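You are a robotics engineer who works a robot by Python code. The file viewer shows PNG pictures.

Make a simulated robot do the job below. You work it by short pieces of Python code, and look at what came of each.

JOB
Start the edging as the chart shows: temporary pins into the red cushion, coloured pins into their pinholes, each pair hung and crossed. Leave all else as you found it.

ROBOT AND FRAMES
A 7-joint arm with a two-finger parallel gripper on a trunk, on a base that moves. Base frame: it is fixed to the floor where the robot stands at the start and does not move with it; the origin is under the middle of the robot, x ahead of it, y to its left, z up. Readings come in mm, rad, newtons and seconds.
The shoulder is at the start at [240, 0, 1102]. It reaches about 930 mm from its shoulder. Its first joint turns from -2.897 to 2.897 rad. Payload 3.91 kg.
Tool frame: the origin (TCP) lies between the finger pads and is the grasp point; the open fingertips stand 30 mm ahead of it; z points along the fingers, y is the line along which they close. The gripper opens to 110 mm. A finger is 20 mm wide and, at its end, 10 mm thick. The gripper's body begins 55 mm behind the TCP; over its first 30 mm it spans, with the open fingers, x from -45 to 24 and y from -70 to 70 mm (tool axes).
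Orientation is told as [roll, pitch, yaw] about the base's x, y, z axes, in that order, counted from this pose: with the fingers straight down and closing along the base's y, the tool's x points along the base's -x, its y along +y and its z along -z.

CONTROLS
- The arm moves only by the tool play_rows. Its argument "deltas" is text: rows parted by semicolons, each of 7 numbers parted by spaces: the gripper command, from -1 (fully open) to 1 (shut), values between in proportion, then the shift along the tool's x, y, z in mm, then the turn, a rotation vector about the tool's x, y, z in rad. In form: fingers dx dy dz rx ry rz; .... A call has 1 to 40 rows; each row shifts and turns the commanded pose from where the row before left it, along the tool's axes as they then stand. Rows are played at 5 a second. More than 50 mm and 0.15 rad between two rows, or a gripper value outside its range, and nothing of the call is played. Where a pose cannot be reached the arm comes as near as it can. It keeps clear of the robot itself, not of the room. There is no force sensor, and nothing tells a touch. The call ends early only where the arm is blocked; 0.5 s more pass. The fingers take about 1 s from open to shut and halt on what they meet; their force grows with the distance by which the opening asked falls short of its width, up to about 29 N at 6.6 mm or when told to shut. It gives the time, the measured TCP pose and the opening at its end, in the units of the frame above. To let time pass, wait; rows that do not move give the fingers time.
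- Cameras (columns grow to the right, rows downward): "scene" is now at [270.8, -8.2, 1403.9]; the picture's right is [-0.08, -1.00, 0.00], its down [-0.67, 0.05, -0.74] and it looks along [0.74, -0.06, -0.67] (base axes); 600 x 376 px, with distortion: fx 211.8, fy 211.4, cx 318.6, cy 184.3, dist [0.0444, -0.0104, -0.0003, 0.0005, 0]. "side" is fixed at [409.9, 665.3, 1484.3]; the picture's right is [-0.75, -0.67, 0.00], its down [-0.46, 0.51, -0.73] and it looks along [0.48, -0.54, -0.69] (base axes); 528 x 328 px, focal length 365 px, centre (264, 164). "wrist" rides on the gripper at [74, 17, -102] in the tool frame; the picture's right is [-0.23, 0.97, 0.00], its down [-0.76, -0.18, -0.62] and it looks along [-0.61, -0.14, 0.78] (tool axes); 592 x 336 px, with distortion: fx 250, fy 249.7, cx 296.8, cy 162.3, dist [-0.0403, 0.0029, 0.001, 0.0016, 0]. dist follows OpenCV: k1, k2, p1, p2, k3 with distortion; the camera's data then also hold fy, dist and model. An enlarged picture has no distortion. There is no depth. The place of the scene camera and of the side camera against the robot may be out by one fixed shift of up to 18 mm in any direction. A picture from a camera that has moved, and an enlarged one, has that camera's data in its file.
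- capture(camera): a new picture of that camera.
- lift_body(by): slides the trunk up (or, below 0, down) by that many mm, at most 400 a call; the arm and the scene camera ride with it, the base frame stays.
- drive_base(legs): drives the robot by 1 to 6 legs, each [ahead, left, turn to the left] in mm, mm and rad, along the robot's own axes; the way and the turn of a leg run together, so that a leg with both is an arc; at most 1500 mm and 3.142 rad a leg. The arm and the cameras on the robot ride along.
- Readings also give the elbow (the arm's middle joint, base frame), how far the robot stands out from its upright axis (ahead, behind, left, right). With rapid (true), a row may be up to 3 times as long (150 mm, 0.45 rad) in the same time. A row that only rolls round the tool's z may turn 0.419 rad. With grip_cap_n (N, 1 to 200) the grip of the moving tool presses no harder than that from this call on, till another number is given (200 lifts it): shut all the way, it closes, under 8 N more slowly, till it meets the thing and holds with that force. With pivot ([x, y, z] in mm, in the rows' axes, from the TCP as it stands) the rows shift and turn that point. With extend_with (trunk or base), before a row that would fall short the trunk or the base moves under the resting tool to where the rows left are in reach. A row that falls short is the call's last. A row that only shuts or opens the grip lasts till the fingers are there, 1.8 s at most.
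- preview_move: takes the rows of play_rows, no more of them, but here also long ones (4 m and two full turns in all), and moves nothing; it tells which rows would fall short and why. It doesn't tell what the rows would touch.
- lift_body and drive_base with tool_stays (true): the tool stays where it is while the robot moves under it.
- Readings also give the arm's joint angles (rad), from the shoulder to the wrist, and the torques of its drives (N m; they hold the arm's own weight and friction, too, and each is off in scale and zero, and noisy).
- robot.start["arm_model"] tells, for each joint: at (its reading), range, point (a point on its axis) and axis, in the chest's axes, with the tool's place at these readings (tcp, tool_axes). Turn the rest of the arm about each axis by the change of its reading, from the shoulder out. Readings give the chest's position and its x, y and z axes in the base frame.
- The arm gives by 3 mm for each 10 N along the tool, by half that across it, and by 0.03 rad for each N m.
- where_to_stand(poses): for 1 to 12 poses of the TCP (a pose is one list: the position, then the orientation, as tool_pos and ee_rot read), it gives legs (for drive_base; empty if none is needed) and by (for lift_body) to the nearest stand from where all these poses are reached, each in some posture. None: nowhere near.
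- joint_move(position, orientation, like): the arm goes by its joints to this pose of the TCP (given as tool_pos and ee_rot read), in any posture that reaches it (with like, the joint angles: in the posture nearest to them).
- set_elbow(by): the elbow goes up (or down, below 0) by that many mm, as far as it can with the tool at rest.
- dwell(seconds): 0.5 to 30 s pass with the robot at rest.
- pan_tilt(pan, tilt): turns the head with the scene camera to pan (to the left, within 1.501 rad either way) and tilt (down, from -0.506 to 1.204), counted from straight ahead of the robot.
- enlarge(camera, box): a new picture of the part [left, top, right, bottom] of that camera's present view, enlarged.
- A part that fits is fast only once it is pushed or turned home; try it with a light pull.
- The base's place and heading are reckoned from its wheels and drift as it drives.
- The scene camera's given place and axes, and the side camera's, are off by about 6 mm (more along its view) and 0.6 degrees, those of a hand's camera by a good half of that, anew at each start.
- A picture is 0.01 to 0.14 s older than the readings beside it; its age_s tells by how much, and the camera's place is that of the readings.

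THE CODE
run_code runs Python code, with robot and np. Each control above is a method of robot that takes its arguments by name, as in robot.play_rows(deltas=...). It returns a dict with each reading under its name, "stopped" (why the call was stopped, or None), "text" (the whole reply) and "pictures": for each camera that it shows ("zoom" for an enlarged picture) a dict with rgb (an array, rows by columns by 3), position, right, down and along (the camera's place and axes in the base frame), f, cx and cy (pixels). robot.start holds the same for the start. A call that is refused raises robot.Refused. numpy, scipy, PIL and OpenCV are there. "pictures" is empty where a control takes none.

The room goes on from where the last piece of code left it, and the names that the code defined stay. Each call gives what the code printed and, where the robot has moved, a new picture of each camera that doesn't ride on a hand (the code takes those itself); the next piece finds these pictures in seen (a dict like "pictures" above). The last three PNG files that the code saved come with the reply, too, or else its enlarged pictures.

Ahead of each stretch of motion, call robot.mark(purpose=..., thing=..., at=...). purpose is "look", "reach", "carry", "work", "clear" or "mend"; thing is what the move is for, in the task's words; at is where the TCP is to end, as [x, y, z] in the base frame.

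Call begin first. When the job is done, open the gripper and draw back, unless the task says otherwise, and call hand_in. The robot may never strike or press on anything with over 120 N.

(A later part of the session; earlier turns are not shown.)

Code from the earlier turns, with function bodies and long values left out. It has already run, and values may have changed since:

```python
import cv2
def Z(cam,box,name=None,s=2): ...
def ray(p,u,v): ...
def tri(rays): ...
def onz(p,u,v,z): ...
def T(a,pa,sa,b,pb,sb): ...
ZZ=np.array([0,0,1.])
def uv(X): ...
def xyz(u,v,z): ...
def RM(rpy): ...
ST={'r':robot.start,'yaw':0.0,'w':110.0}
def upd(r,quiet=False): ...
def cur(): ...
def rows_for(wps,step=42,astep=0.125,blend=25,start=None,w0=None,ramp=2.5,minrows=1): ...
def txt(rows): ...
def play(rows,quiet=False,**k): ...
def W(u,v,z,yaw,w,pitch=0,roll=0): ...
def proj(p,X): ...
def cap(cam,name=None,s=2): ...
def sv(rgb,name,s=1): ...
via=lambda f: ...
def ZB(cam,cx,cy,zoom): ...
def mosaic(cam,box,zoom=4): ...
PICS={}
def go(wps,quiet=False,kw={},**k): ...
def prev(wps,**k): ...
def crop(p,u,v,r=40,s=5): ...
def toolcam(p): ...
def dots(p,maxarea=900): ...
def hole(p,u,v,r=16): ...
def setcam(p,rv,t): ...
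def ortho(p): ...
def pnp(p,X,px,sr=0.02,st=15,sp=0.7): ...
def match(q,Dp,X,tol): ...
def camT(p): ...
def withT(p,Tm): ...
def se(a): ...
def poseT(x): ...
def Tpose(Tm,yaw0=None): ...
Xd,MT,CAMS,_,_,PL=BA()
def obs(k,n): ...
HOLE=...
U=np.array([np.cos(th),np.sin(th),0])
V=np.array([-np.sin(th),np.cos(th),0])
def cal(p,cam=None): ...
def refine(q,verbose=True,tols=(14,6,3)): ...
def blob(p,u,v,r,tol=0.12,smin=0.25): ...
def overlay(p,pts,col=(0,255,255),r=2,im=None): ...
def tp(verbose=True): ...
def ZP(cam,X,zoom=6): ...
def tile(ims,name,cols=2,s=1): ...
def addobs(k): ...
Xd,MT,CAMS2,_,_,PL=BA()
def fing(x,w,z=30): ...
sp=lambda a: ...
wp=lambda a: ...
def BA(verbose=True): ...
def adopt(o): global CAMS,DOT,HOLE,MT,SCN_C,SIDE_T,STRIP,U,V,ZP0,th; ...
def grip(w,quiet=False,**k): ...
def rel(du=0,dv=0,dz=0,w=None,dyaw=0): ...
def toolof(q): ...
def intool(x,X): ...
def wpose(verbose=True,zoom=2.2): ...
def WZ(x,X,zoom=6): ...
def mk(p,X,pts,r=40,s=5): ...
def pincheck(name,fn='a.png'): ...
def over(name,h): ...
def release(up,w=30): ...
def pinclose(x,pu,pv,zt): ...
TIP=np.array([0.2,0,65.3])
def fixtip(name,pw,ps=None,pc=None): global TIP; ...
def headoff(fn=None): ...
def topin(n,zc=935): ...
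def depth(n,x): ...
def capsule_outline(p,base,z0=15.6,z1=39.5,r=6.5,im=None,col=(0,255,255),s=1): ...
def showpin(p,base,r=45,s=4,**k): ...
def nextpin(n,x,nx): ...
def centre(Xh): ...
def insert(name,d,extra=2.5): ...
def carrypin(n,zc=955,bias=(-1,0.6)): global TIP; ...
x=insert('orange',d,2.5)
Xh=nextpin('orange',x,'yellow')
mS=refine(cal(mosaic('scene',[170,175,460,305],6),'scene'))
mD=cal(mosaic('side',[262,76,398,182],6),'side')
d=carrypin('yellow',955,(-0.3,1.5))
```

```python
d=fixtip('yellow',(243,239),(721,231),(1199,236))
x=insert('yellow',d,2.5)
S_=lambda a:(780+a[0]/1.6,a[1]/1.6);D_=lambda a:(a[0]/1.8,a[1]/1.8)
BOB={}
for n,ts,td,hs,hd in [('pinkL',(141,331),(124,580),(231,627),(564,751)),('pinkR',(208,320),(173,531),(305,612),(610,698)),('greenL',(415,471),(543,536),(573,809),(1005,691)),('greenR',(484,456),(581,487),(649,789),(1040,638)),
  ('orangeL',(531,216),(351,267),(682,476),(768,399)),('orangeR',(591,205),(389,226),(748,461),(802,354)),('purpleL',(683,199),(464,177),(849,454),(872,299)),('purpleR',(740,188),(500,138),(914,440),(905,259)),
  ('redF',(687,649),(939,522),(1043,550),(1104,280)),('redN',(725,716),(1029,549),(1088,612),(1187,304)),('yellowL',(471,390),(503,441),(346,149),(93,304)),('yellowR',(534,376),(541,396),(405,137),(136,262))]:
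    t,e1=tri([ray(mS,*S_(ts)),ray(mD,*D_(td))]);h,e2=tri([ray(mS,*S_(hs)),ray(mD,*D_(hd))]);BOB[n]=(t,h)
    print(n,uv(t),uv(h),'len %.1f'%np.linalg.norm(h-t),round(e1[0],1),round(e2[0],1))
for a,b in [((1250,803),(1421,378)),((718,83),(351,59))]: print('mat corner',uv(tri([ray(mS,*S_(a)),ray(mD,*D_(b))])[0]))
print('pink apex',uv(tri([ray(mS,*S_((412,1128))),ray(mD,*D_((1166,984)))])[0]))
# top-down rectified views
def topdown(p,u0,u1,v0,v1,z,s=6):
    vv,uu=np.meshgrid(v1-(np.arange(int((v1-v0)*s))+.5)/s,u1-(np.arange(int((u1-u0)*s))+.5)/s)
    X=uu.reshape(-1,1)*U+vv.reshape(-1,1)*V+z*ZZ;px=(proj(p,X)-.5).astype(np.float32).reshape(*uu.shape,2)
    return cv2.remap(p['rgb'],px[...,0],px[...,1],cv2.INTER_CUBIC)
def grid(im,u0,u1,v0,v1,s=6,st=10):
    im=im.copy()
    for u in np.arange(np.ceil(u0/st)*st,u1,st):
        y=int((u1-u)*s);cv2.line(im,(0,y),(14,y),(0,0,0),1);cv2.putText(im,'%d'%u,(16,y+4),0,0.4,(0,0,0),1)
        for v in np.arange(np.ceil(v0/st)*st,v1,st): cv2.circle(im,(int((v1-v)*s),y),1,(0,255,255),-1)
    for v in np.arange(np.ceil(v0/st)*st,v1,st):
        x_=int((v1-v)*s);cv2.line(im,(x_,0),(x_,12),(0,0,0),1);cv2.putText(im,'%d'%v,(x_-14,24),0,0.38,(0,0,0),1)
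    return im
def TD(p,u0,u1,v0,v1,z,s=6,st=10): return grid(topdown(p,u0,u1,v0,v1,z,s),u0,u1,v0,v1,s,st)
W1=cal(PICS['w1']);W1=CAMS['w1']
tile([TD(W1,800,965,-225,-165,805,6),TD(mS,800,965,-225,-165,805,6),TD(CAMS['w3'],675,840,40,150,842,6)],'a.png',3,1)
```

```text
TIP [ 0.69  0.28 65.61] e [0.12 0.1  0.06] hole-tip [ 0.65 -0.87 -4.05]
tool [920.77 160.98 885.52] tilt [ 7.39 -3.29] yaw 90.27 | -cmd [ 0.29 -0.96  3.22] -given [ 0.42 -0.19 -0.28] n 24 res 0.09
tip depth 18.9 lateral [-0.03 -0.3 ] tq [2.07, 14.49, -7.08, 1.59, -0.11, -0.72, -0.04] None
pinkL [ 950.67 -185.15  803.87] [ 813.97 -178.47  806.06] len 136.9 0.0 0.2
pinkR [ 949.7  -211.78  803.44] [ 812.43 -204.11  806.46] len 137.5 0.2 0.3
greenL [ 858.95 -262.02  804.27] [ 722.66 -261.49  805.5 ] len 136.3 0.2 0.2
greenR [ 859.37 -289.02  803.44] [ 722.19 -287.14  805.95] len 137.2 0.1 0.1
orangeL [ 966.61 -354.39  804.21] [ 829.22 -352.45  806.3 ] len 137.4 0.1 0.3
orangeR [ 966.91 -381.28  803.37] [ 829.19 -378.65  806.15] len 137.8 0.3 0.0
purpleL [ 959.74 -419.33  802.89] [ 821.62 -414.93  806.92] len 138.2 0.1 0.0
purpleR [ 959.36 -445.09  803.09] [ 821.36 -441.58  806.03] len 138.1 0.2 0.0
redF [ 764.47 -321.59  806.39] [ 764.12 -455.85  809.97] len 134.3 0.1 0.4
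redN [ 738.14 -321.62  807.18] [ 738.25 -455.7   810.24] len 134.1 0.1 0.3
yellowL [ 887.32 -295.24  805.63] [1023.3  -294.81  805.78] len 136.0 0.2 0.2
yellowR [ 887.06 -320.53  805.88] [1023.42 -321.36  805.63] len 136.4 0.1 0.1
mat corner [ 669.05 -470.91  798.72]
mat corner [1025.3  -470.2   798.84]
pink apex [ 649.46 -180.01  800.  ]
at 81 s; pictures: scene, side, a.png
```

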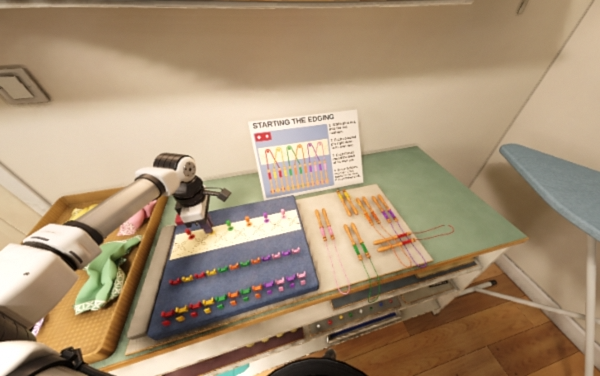

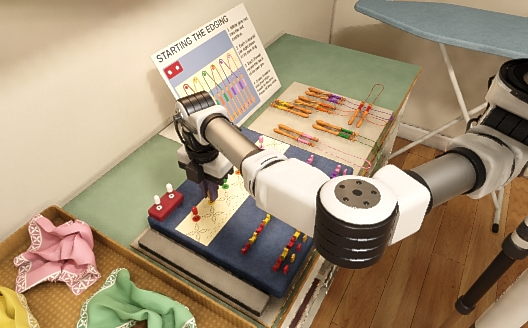

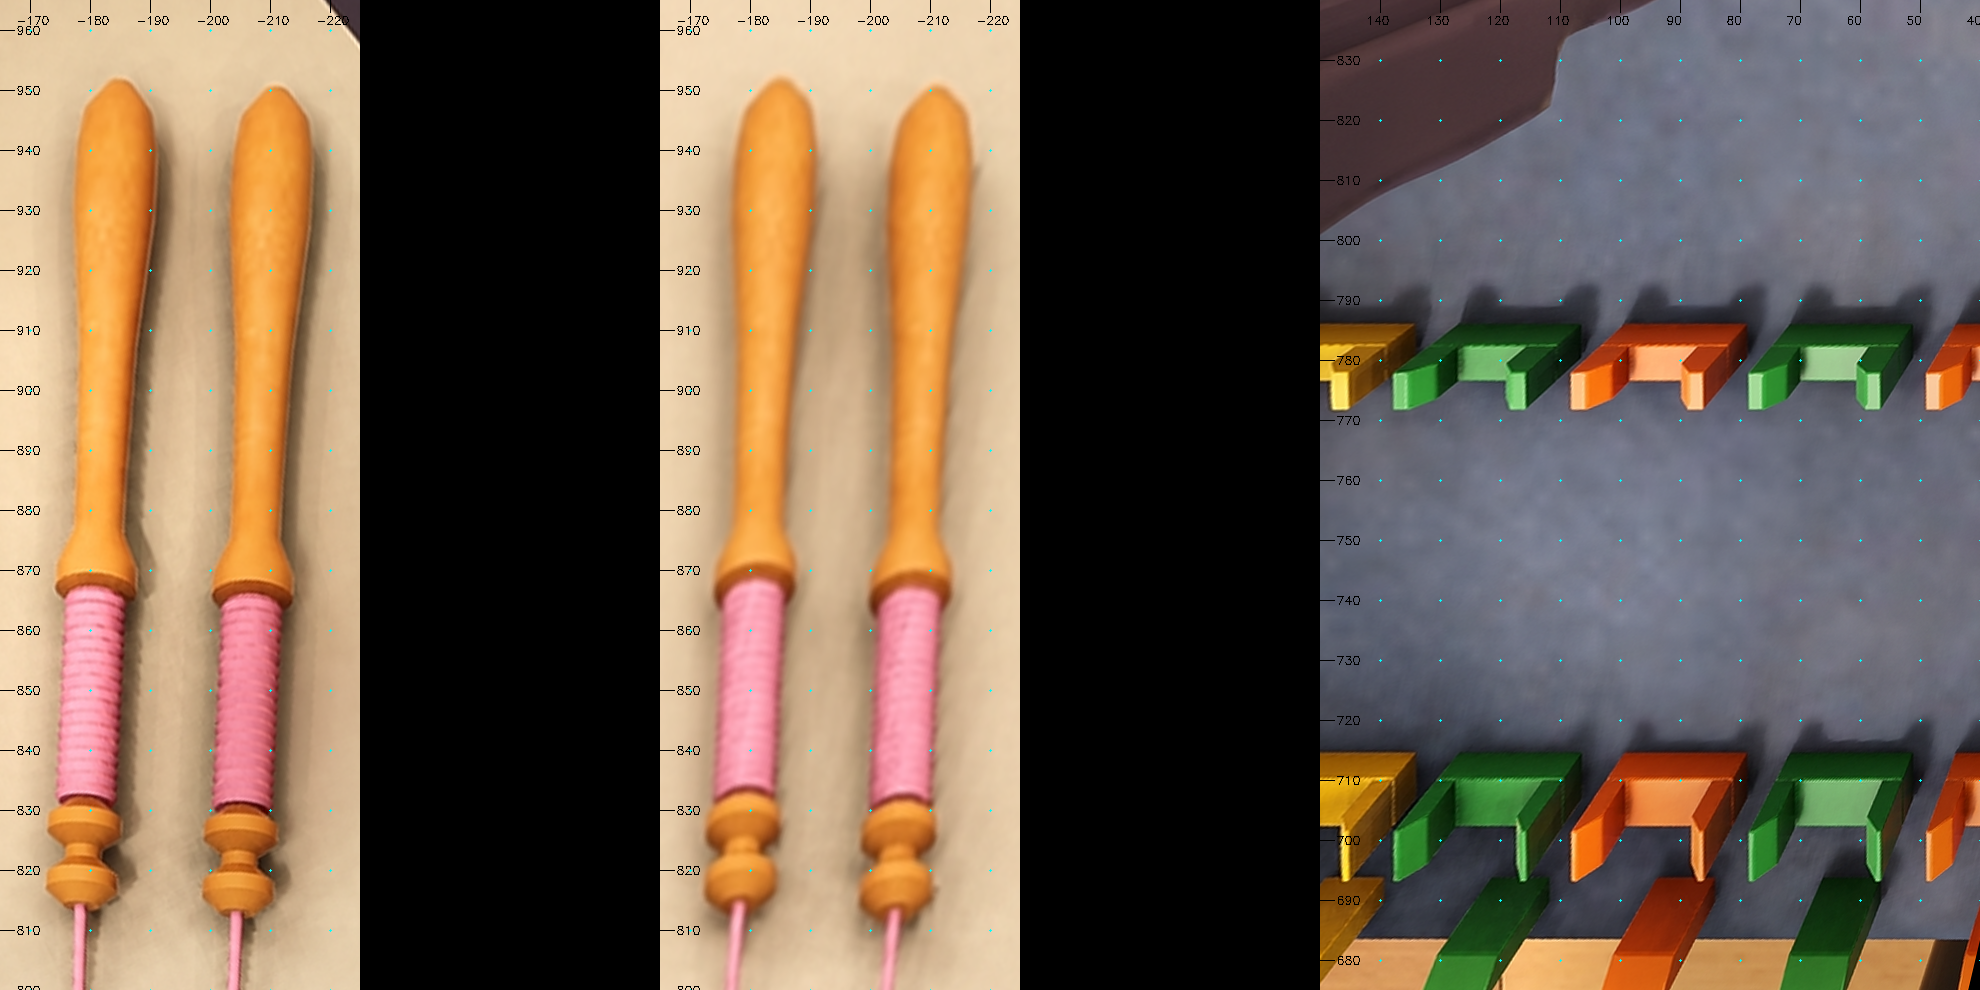

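```python
def section(p,u,v0,v1,z0,z1,s=14):
    vv,zz=np.meshgrid(v1-(np.arange(int((v1-v0)*s))+.5)/s,z1-(np.arange(int((z1-z0)*s))+.5)/s)
    X=u*U+vv.reshape(-1,1)*V+zz.reshape(-1,1)*ZZ;px=(proj(p,X)-.5).astype(np.float32).reshape(*vv.shape,2)
    return grid(cv2.remap(p['rgb'],px[...,0],px[...,1],cv2.INTER_CUBIC),z0,z1,v0,v1,s,5)
tile([section(CAMS['w3'],783.8,48,110,832,866,12),section(CAMS['w3'],711.2,48,110,832,866,12),section(CAMS['s1'],777.8,48,110,832,866,12),section(CAMS['s1'],703.2,48,110,832,866,12)],'a.png',2,1)
# stop: triangulate its top corners
for k,(a,b) in {'stop7 right top':((1800+1052/1.5,196/1.5),(1132,491)),'stop7 left top':((1800+1017/1.5,283/1.5),(1114,510))}.items():
    X,e=tri([ray(CAMS['w3'],*a),ray(CAMS['d1'],*b)]);print(k,uv(X),e)
tile([TD(CAMS['d1'],670,800,-95,255,838.6,4),TD(CAMS['s1'],670,800,-95,255,838.6,4)],'b.png',1,1)
```

```text
stop7 right top [687.08  57.33 856.21] [np.float64(0.2309653588452747), np.float64(0.23096535884528652)]
stop7 left top [688.27  67.99 856.57] [np.float64(1.1015823365800985), np.float64(1.1015823365801827)]
at 81 s; pictures: a.png, b.png
```

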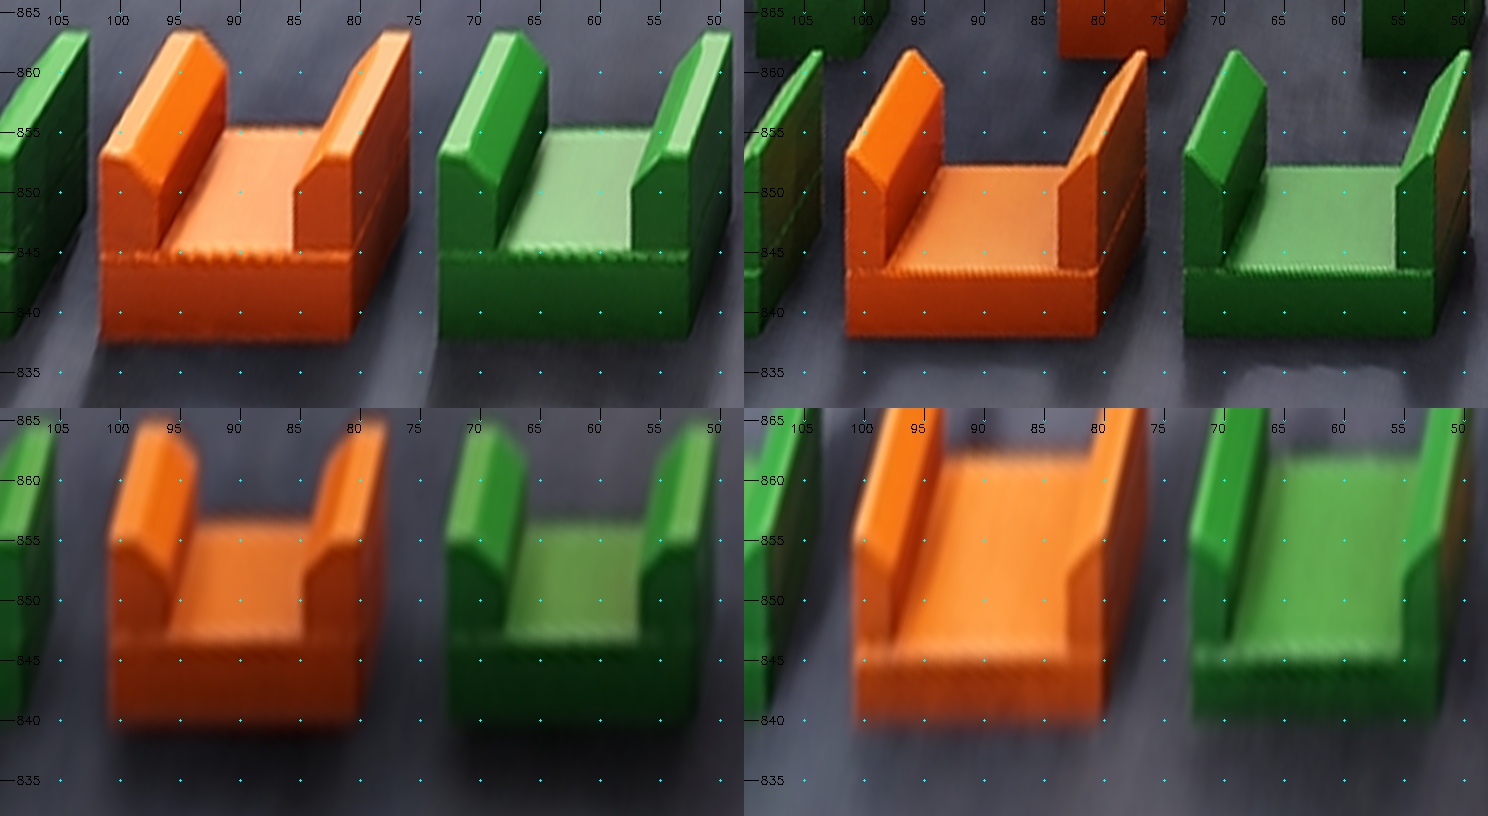

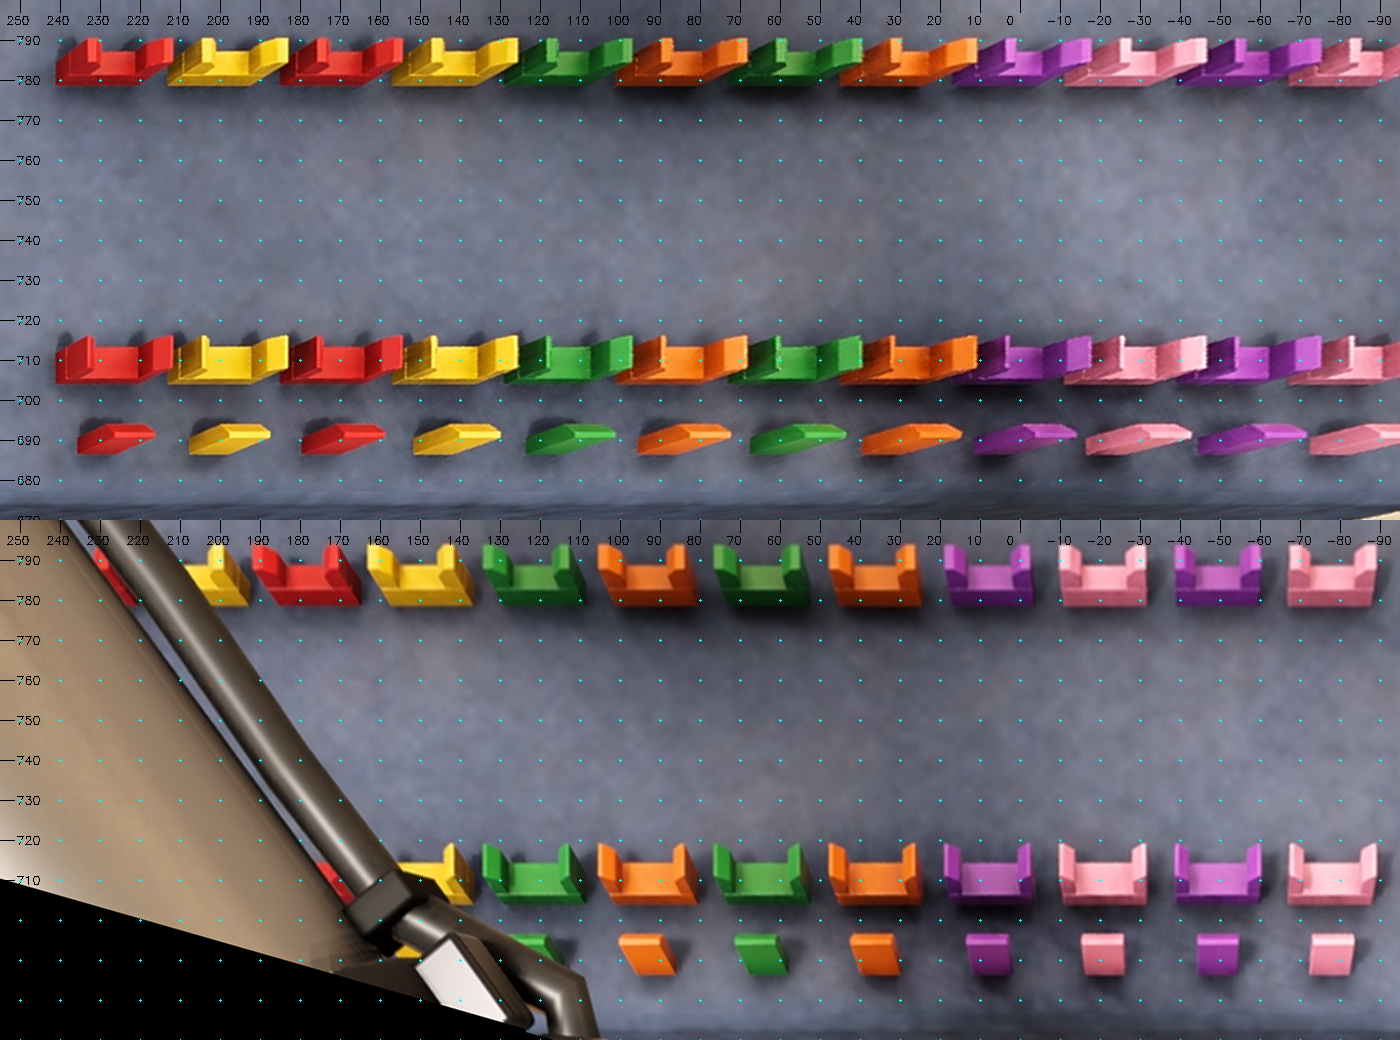

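```python
SLOT=lambda k:230.9-28.03*(k-1)
def pairpose(a,b,s=60):
    t=(BOB[a][0]+BOB[b][0])/2;h=(BOB[a][1]+BOB[b][1])/2;e=uv(h-t);e[2]=0;e/=np.linalg.norm(e);c=uv((t+h)/2)+e*(s-68)
    yaw=(np.degrees(np.arctan2(e[1],e[0]))+180+60)%360-60
    return c[0],c[1],yaw
gu,gv,gy=pairpose('greenL','greenR');print(gu,gv,gy)
robot.mark(purpose='clear',thing='yellow pin',at=list(ST['cmd'][:3]+[0,0,45]))
release(x[2]-ST['cmd'][2]-0.8)
c=uv(ST['cmd'][:3])
wps=[W(c[0],c[1],935,90,30),W(gu,gv,915,gy,48),W(gu,gv,868,gy,48)]
prev(wps+[W(gu,gv,831,gy,48)],blend=[16,30,5])
robot.mark(purpose='reach',thing='green pair',at=list(xyz(gu,gv,831)))
go(wps,blend=[16,30],step=45)
x=tp()
p=cal(mosaic('wrist',[150,0,450,190],3),'wrist')
tile([TD(p,715,880,-335,-225,805.3,5)],'a.png',1)
sS=refine(ZP('scene',HOLE['orange'],2.5),False);sD=ZP('side',HOLE['yellow'],4)
tile([showpin(sD,HOLE[n],35,4) for n in ('red','yellow','green')]+[showpin(ZP('scene',HOLE['yellow']),HOLE['yellow'],35,4)],'b.png',4)
```

```text
798.7923963558246 -274.98540007879103 -0.5045492925407871
18 every row is in reach
t 86.2 tcp [ 836.4 -112.8  867.5] uv [ 797.71 -275.57  867.5 ] rot [-0.002, 0.009, 0.191] w 50.3 stopped None 
  q [-0.63, 1.616, 1.681, 1.988, 1.567, 1.45, 1.597] tq [0.66, 14.33, -8.81, 1.04, 0.07, 0.25, 0.0] elbow [727.9, 226.6, 1114.5]
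  read-cmd uv [-1.08 -0.59 -0.5 ] [-2.    9.    1.24] rows 17
true uv [ 798.22 -277.    867.09] rpy mrad [-1.36  5.9 ] yaw -0.45 | true-cmd [-0.58 -2.02 -0.91] [-1.36  5.9   1.02]
at 86 s; pictures: scene, side, a.png, b.png
```

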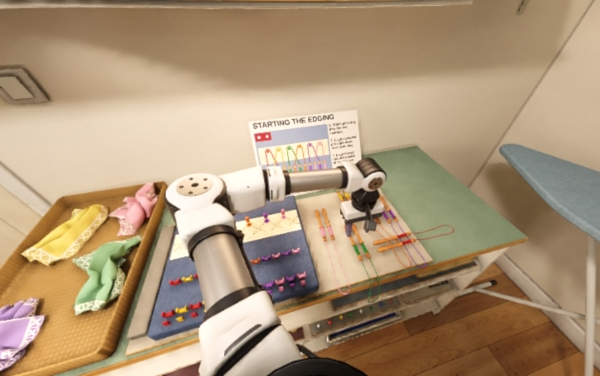

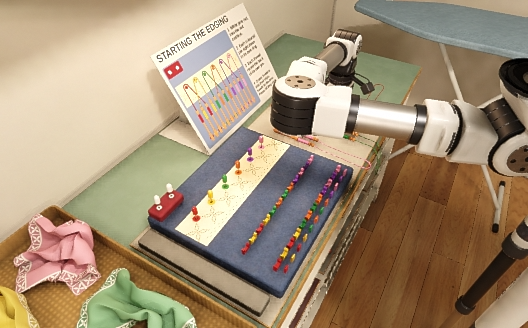

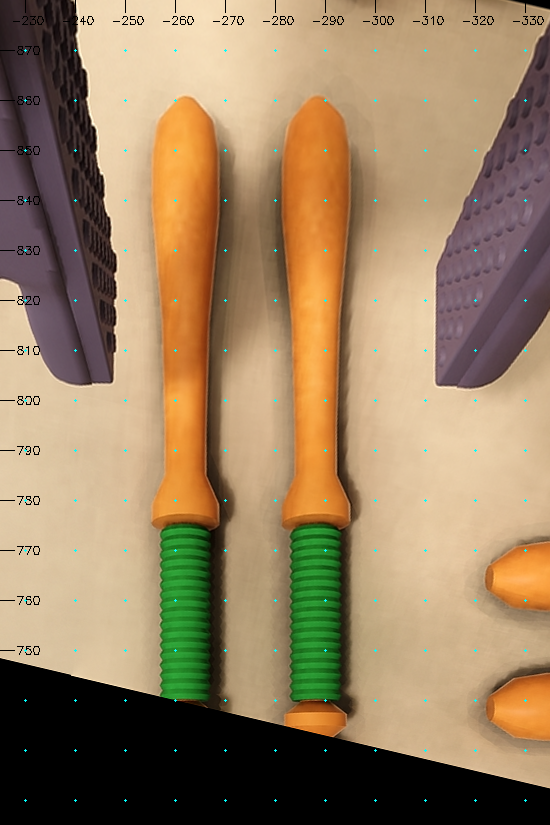

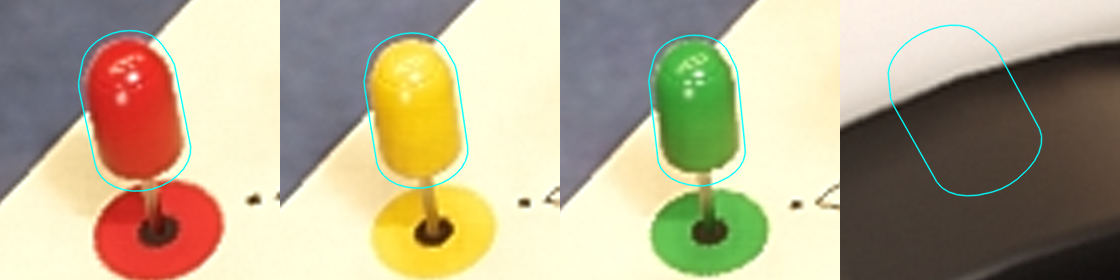

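```python
go([rel(2.3,1.8,-20,w=47),rel(2.3,1.8,-36,w=44)],step=20,blend=8)
x=tp()
robot.mark(purpose='reach',thing='green pair: close on both bobbins',at=list(ST['cmd'][:3]))
play([[1-w/55,0,0,0,0,0,0] for w in (34,29,24,19)]+[[1,0,0,0,0,0,0]],grip_cap_n=12)
def wview(zoom=2.2,c=(300,90)): return cal(ZB('wrist',*c,zoom),'wrist')
p=wview();sv(p['rgb'],'a.png',2)
c=ZP('scene',xyz(800,-275,805));sv(c['rgb'],'b.png',1.5)
```

```text
t 87.5 tcp [ 840.3 -110.8  829.8] uv [ 801.93 -274.38  829.8 ] rot [0.001, 0.006, 0.19] w 44.7 stopped None 
  q [-0.621, 1.574, 1.751, 1.965, 1.63, 1.407, 1.604] tq [0.45, 14.13, -8.47, 1.2, 0.09, 0.12, 0.04] elbow [725.3, 226.5, 1098.7]
  read-cmd uv [ 0.84 -1.19 -2.2 ] [1.   6.   0.24] rows 5
true uv [ 800.8  -275.68  830.45] rpy mrad [4.23 5.08] yaw -0.42 | true-cmd [-0.29 -2.49 -1.55] [4.23 5.08 1.46]
t 94.7 tcp [ 840.3 -110.9  829.9] uv [ 801.91 -274.48  829.9 ] rot [0.001, 0.006, 0.19] w 21.0 stopped None 
  q [-0.621, 1.574, 1.749, 1.965, 1.63, 1.407, 1.604] tq [0.31, 14.35, -8.37, 1.63, 0.0, 0.14, 0.02] elbow [725.3, 226.5, 1098.7]
at 97 s; pictures: scene, side, a.png, b.png
```

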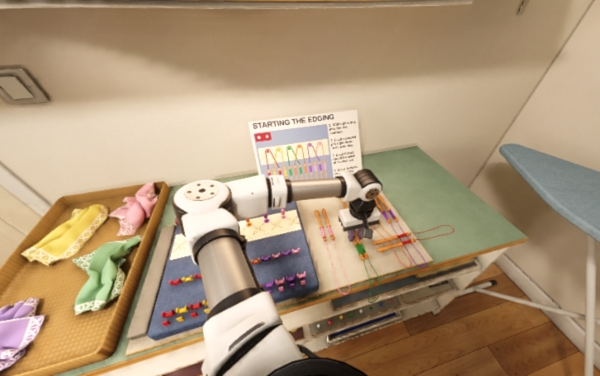

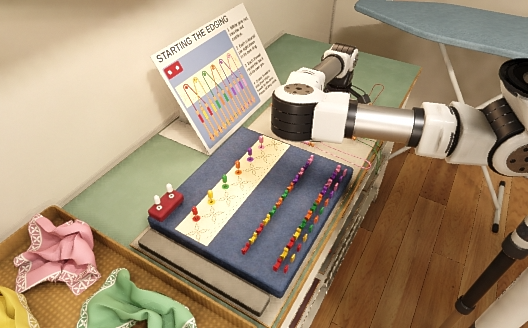

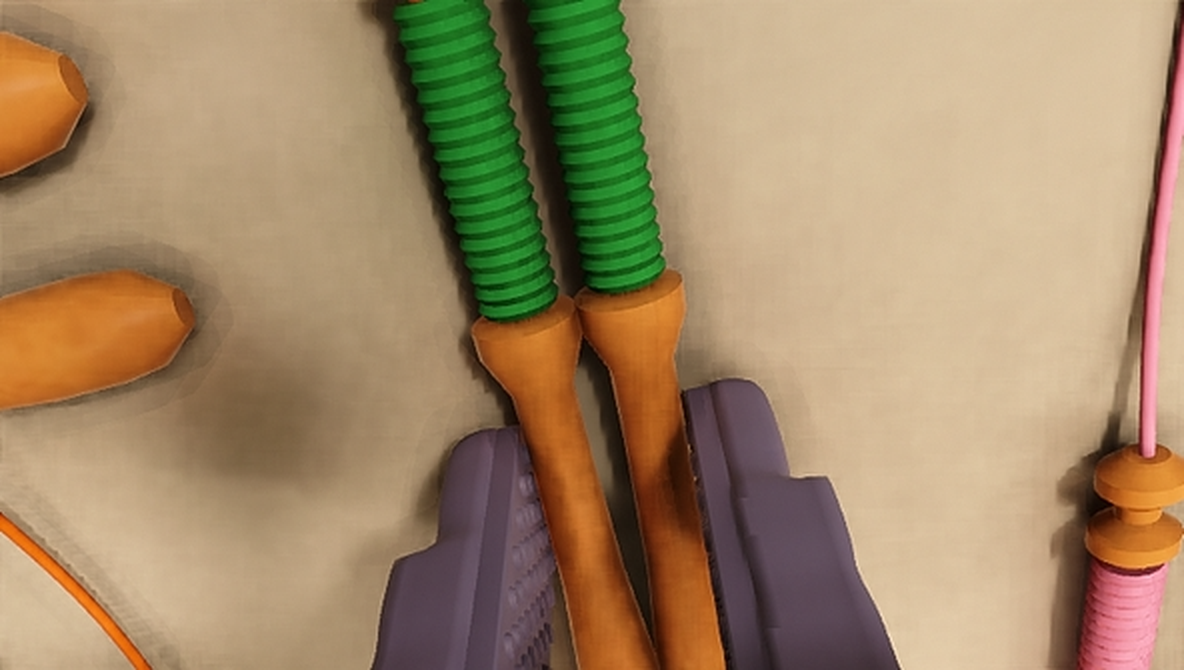

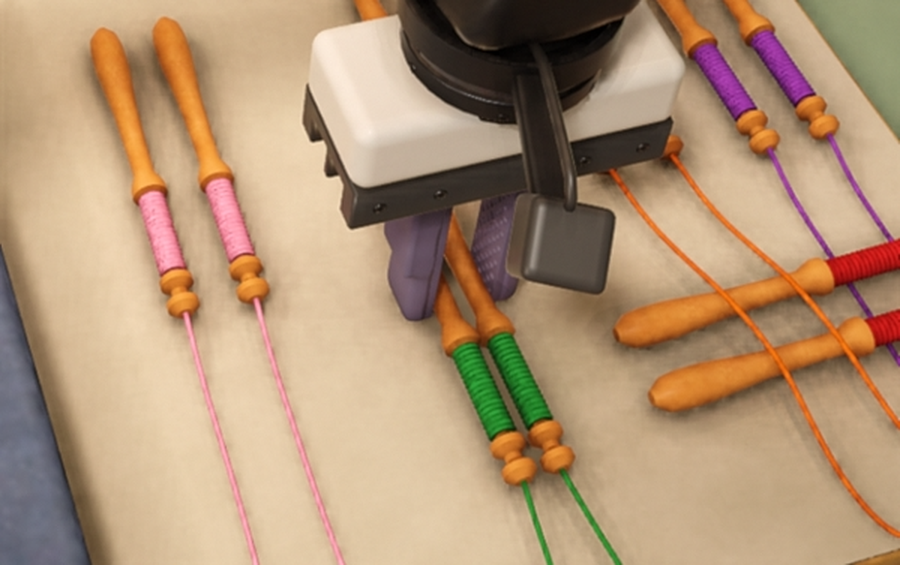

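```python
c=uv(ST['cmd'][:3]);pv=uv(HOLE['green'])[1]
wps=[W(c[0],c[1],1000,0,0),W(c[0]+15,c[1]+90,1075,50,0),W(869,pv,1080,180,0)]
prev(wps,blend=[40,60],step=40,astep=0.11,ramp=3)
robot.mark(purpose='carry',thing='green pair to its pin',at=list(xyz(869,pv,1080)))
go(wps,blend=[40,60],step=40,astep=0.11,ramp=3)
x=tp()
X=xyz(940,pv,950)
b=ZP('side',X,2.4);c=ZP('scene',X,3)
tile([b,c,wview()],'a.png',2,1.5)
```

```text
36 every row is in reach
t 106.4 tcp [ 831.   274.1 1078.9] uv [ 868.74  104.79 1078.9 ] rot [0.001, -0.003, -2.941] w 21.0 stopped None 
  q [-1.456, 1.932, 1.381, 1.775, 1.175, 1.674, -0.572] tq [0.05, 14.3, -8.1, -2.08, 0.02, 0.11, -0.04] elbow [485.4, 373.4, 1234.9]
  read-cmd uv [-0.26  0.04 -1.1 ] [    1.      -3.   -6281.15] rows 36
true uv [ 867.74  103.84 1079.12] rpy mrad [ 1.67 -4.71] yaw 180.02 | true-cmd [-1.26 -0.91 -0.88] [ 1.67 -4.71  0.41]
at 109 s; pictures: scene, side, a.png
```

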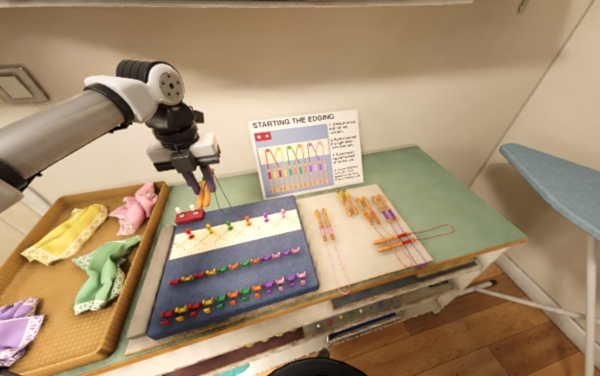

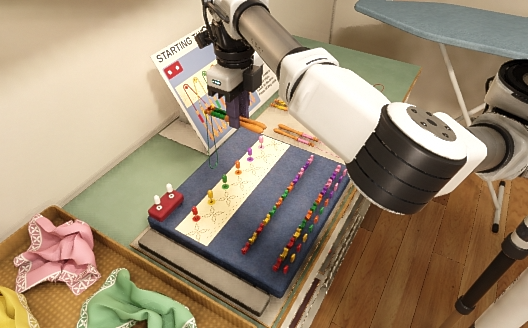

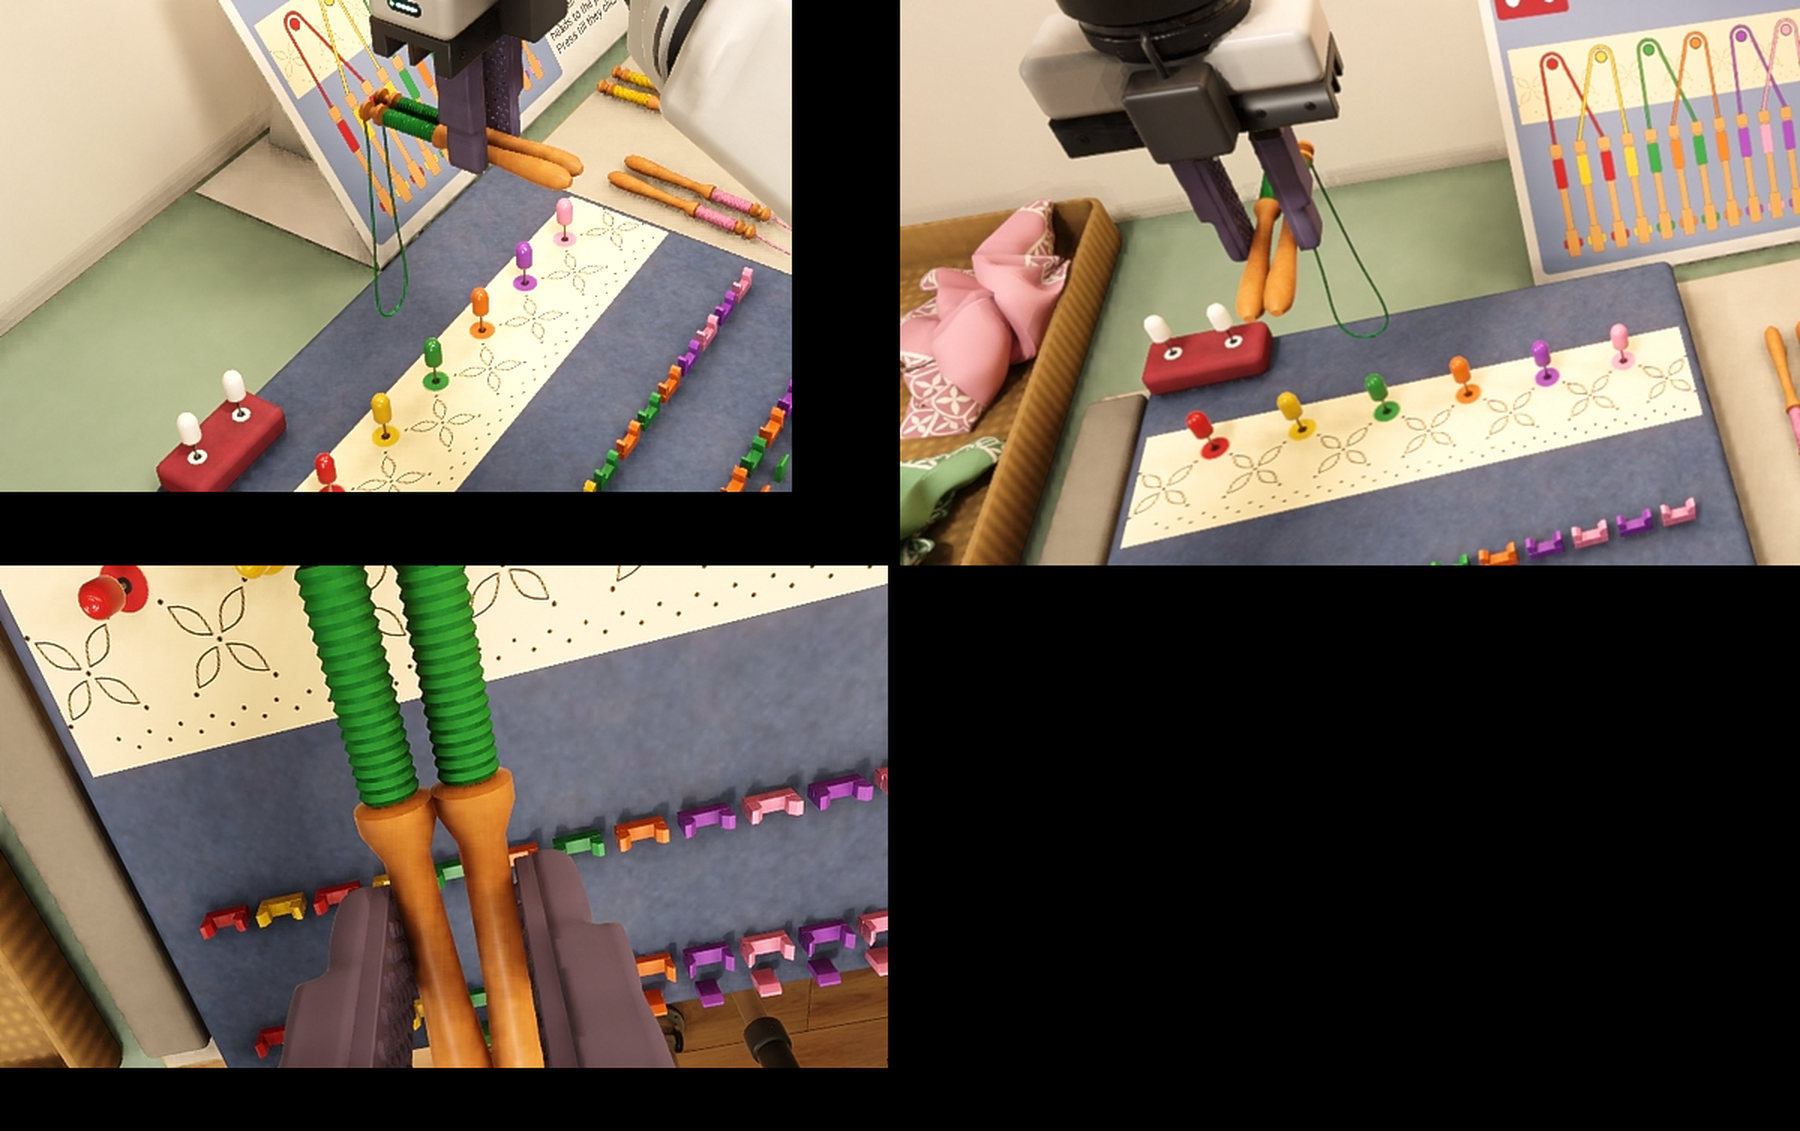

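```python
ST['yaw']=ST['cmd'][5]
_upd=upd
def upd(r,quiet=False):
    return _upd(r,quiet)
def fixyaw(): ST['yaw']=ST['r']['ee_rot'][2]+2*np.pi*np.round((ST['cmd'][5]-ST['r']['ee_rot'][2])/2/np.pi)
def vplane(p,u,v0,v1,z0,z1,s=5):
    vv,zz=np.meshgrid(v1-(np.arange(int((v1-v0)*s))+.5)/s,z1-(np.arange(int((z1-z0)*s))+.5)/s)
    X=u*U+vv.reshape(-1,1)*V+zz.reshape(-1,1)*ZZ;px=(proj(p,X)-.5).astype(np.float32).reshape(*vv.shape,2)
    return grid(cv2.remap(p['rgb'],px[...,0],px[...,1],cv2.INTER_CUBIC),z0,z1,v0,v1,s,10)
def loopview(pv,u,z0,z1,fn='a.png'):
    X=xyz(u,pv,(z0+z1)/2);b=ZP('side',X,4.5);c=ZP('scene',X,5)
    try: c=refine(c,False,(6,3))
    except Exception: pass
    tile([vplane(b,u,pv-45,pv+45,z0,z1,4),vplane(c,u,pv-45,pv+45,z0,z1,4)],fn,2,1);return b,c
b,c=loopview(pv,944,860,1010)
print(uv(tri([ray(b0,*a) for b0,a in [(ZP('side',X,2.4),(388/1.5,316/1.5)),(ZP('scene',X,3),((1368-900)/1.5,336/1.5))]])[0]))
```

```text
[952.77 106.25 884.37]
at 114 s; pictures: a.png
```

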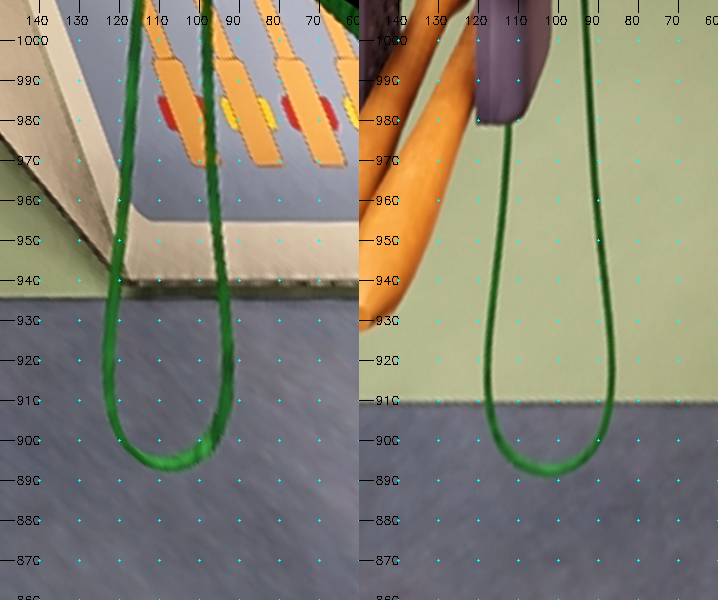

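```python
def HW(u,v,z,w=0,yaw=180): return W(u-76,v,z+25.5,yaw,w)   # place of the heads
robot.mark(purpose='work',thing='green pair: hang the thread round the back of the green pin',at=HW(880,pv,930)[:3])
go([HW(966,pv+1.5,1020),HW(965,pv+1.5,995),HW(925,pv+1.5,966),HW(882,pv+1.5,925)],blend=[14,12,25],step=20,ramp=3,quiet=True);fixyaw()
x=tp()
X=xyz(915,pv,865)
b=ZP('side',X,5);c=ZP('scene',X,6)
tile([b,c],'a.png',2,1.5)
```

```text
true uv [803.94 105.03 949.4 ] rpy mrad [ 2.09 -4.58] yaw 180.01 | true-cmd [-2.06 -1.22 -1.1 ] [ 2.09 -4.58  0.18]
at 120 s; pictures: scene, side, a.png
```

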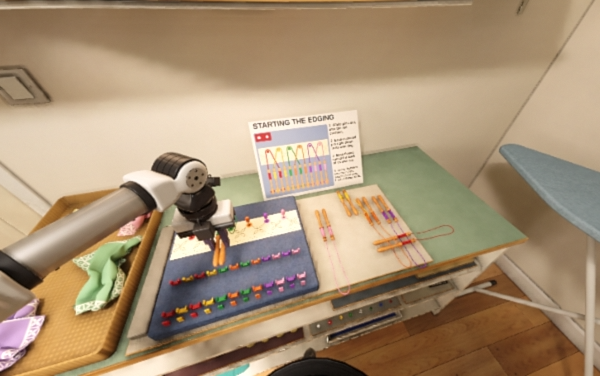

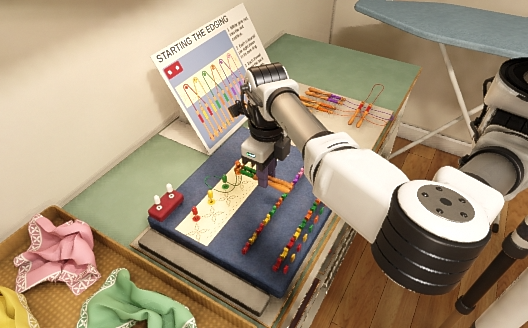

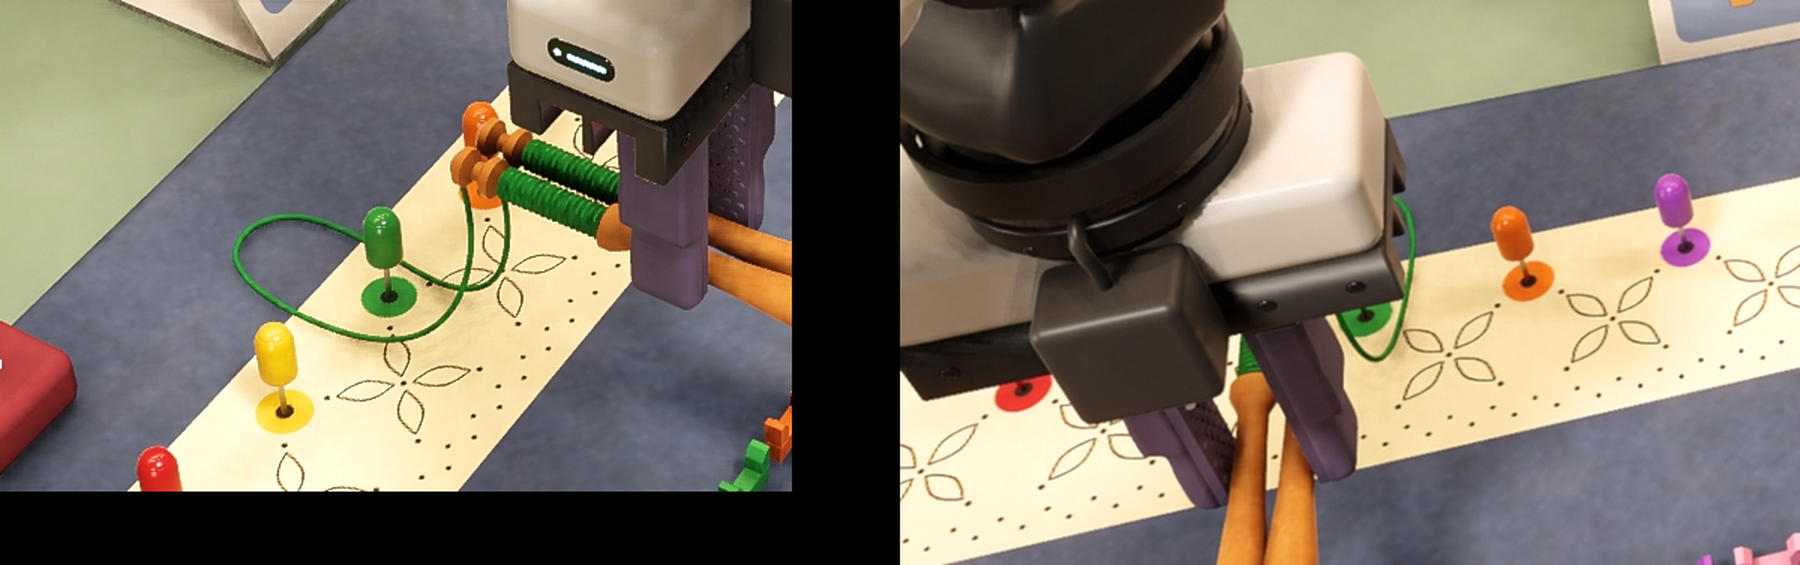

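```python
def toolview(z=25.3,fn=None,s=5,zoom=2.2):
    p=withT(ZB('wrist',300,90,zoom),MT);xx,yy=np.meshgrid(-30+(np.arange(60*s)+.5)/s,65-(np.arange(95*s)+.5)/s)
    X=np.c_[yy.ravel(),xx.ravel(),np.full(xx.size,z)];px=(proj(p,X)-.5).astype(np.float32).reshape(*xx.shape,2)
    return grid(cv2.remap(p['rgb'],px[...,0],px[...,1],cv2.INTER_CUBIC),-30,65,-30,30,s,10)
print('apex',uv(onz(b,243/1.5,240/1.5,840)))
rv=(SLOT(6)+SLOT(7))/2
robot.mark(purpose='carry',thing='green pair: lay the bobbins in front of the pin',at=HW(828,rv,861)[:3])
go([HW(850,rv+10,893),HW(829.3,rv+1,876),HW(829.3,rv+1,867)],blend=[12,5],step=18,ramp=2,quiet=True)
x=tp()
p=cal(mosaic('wrist',[130,0,470,190],3),'wrist')
b=ZP('side',xyz(880,95,850),4)
tile([TD(p,685,815,20,135,854,5),TD(p,685,815,20,135,x[2]-25.3,5)],'a.png',2);sv(b['rgb'],'b.png',1.8)
```

```text
apex [975.21 108.96 840.  ]
true uv [752.76  76.29 893.61] rpy mrad [ 2.83 -4.88] yaw 179.93 | true-cmd [-0.54 -1.44  1.11] [ 2.83 -4.88 -1.29]
at 125 s; pictures: scene, side, a.png, b.png
```

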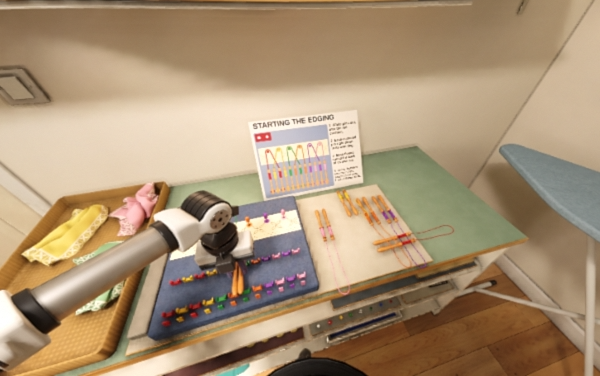

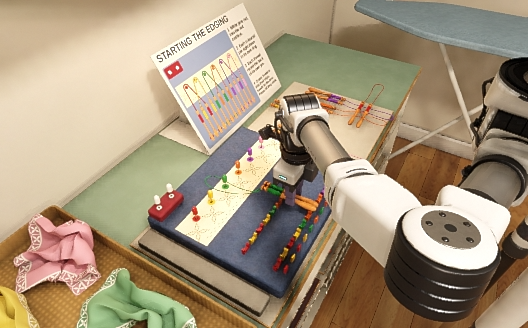

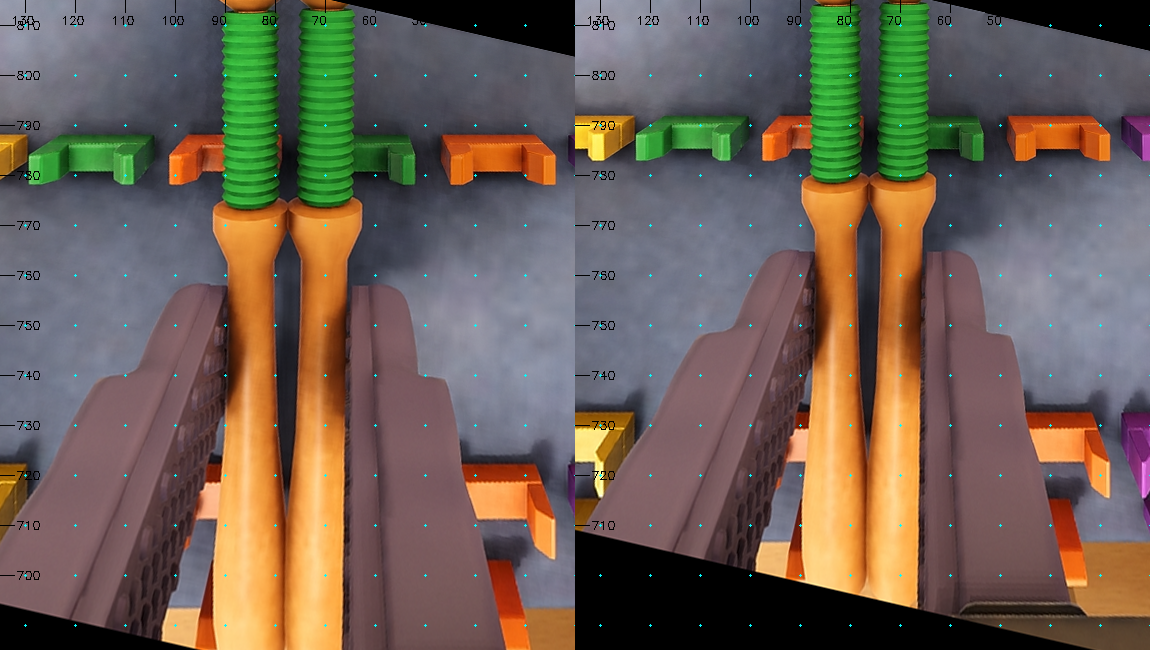

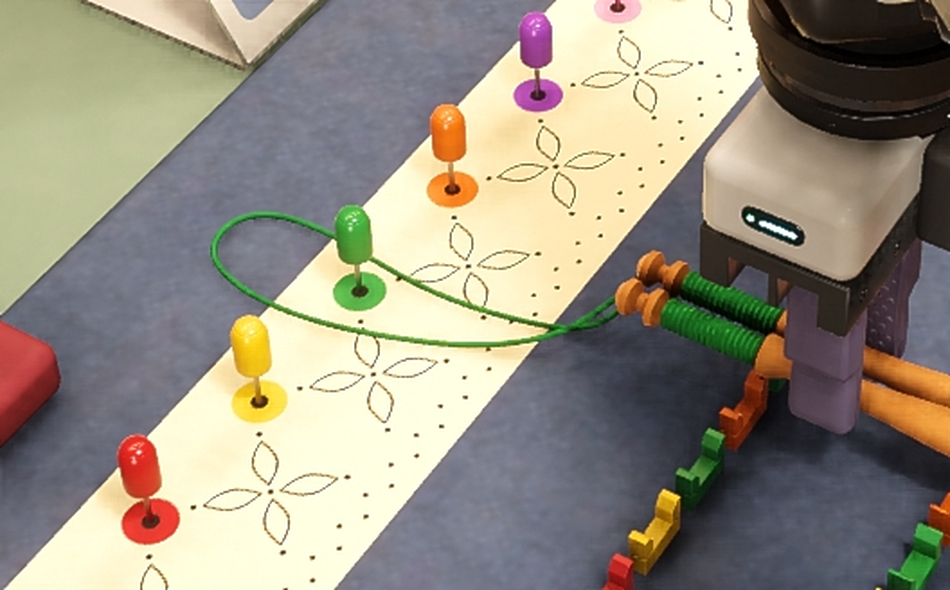

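```python
go([rel(-2.6,0.3,-3),rel(-2.6,0.3,-7.8)],step=6,blend=2,ramp=1.5,quiet=True)
robot.mark(purpose='clear',thing='green pair',at=list(ST['cmd'][:3]))
grip(46,True)
x=tp()
p=cal(mosaic('wrist',[130,0,470,190],3),'wrist')
b=ZP('side',xyz(800,85,850),4)
tile([TD(p,685,815,20,135,851,5),b['rgb']],'a.png',2,1.2)
```

```text
true uv [749.67  76.4  885.95] rpy mrad [ 2.07 -5.17] yaw 180.06 | true-cmd [-1.03 -1.63  1.25] [ 2.07 -5.17  0.97]
at 129 s; pictures: scene, side, a.png
```

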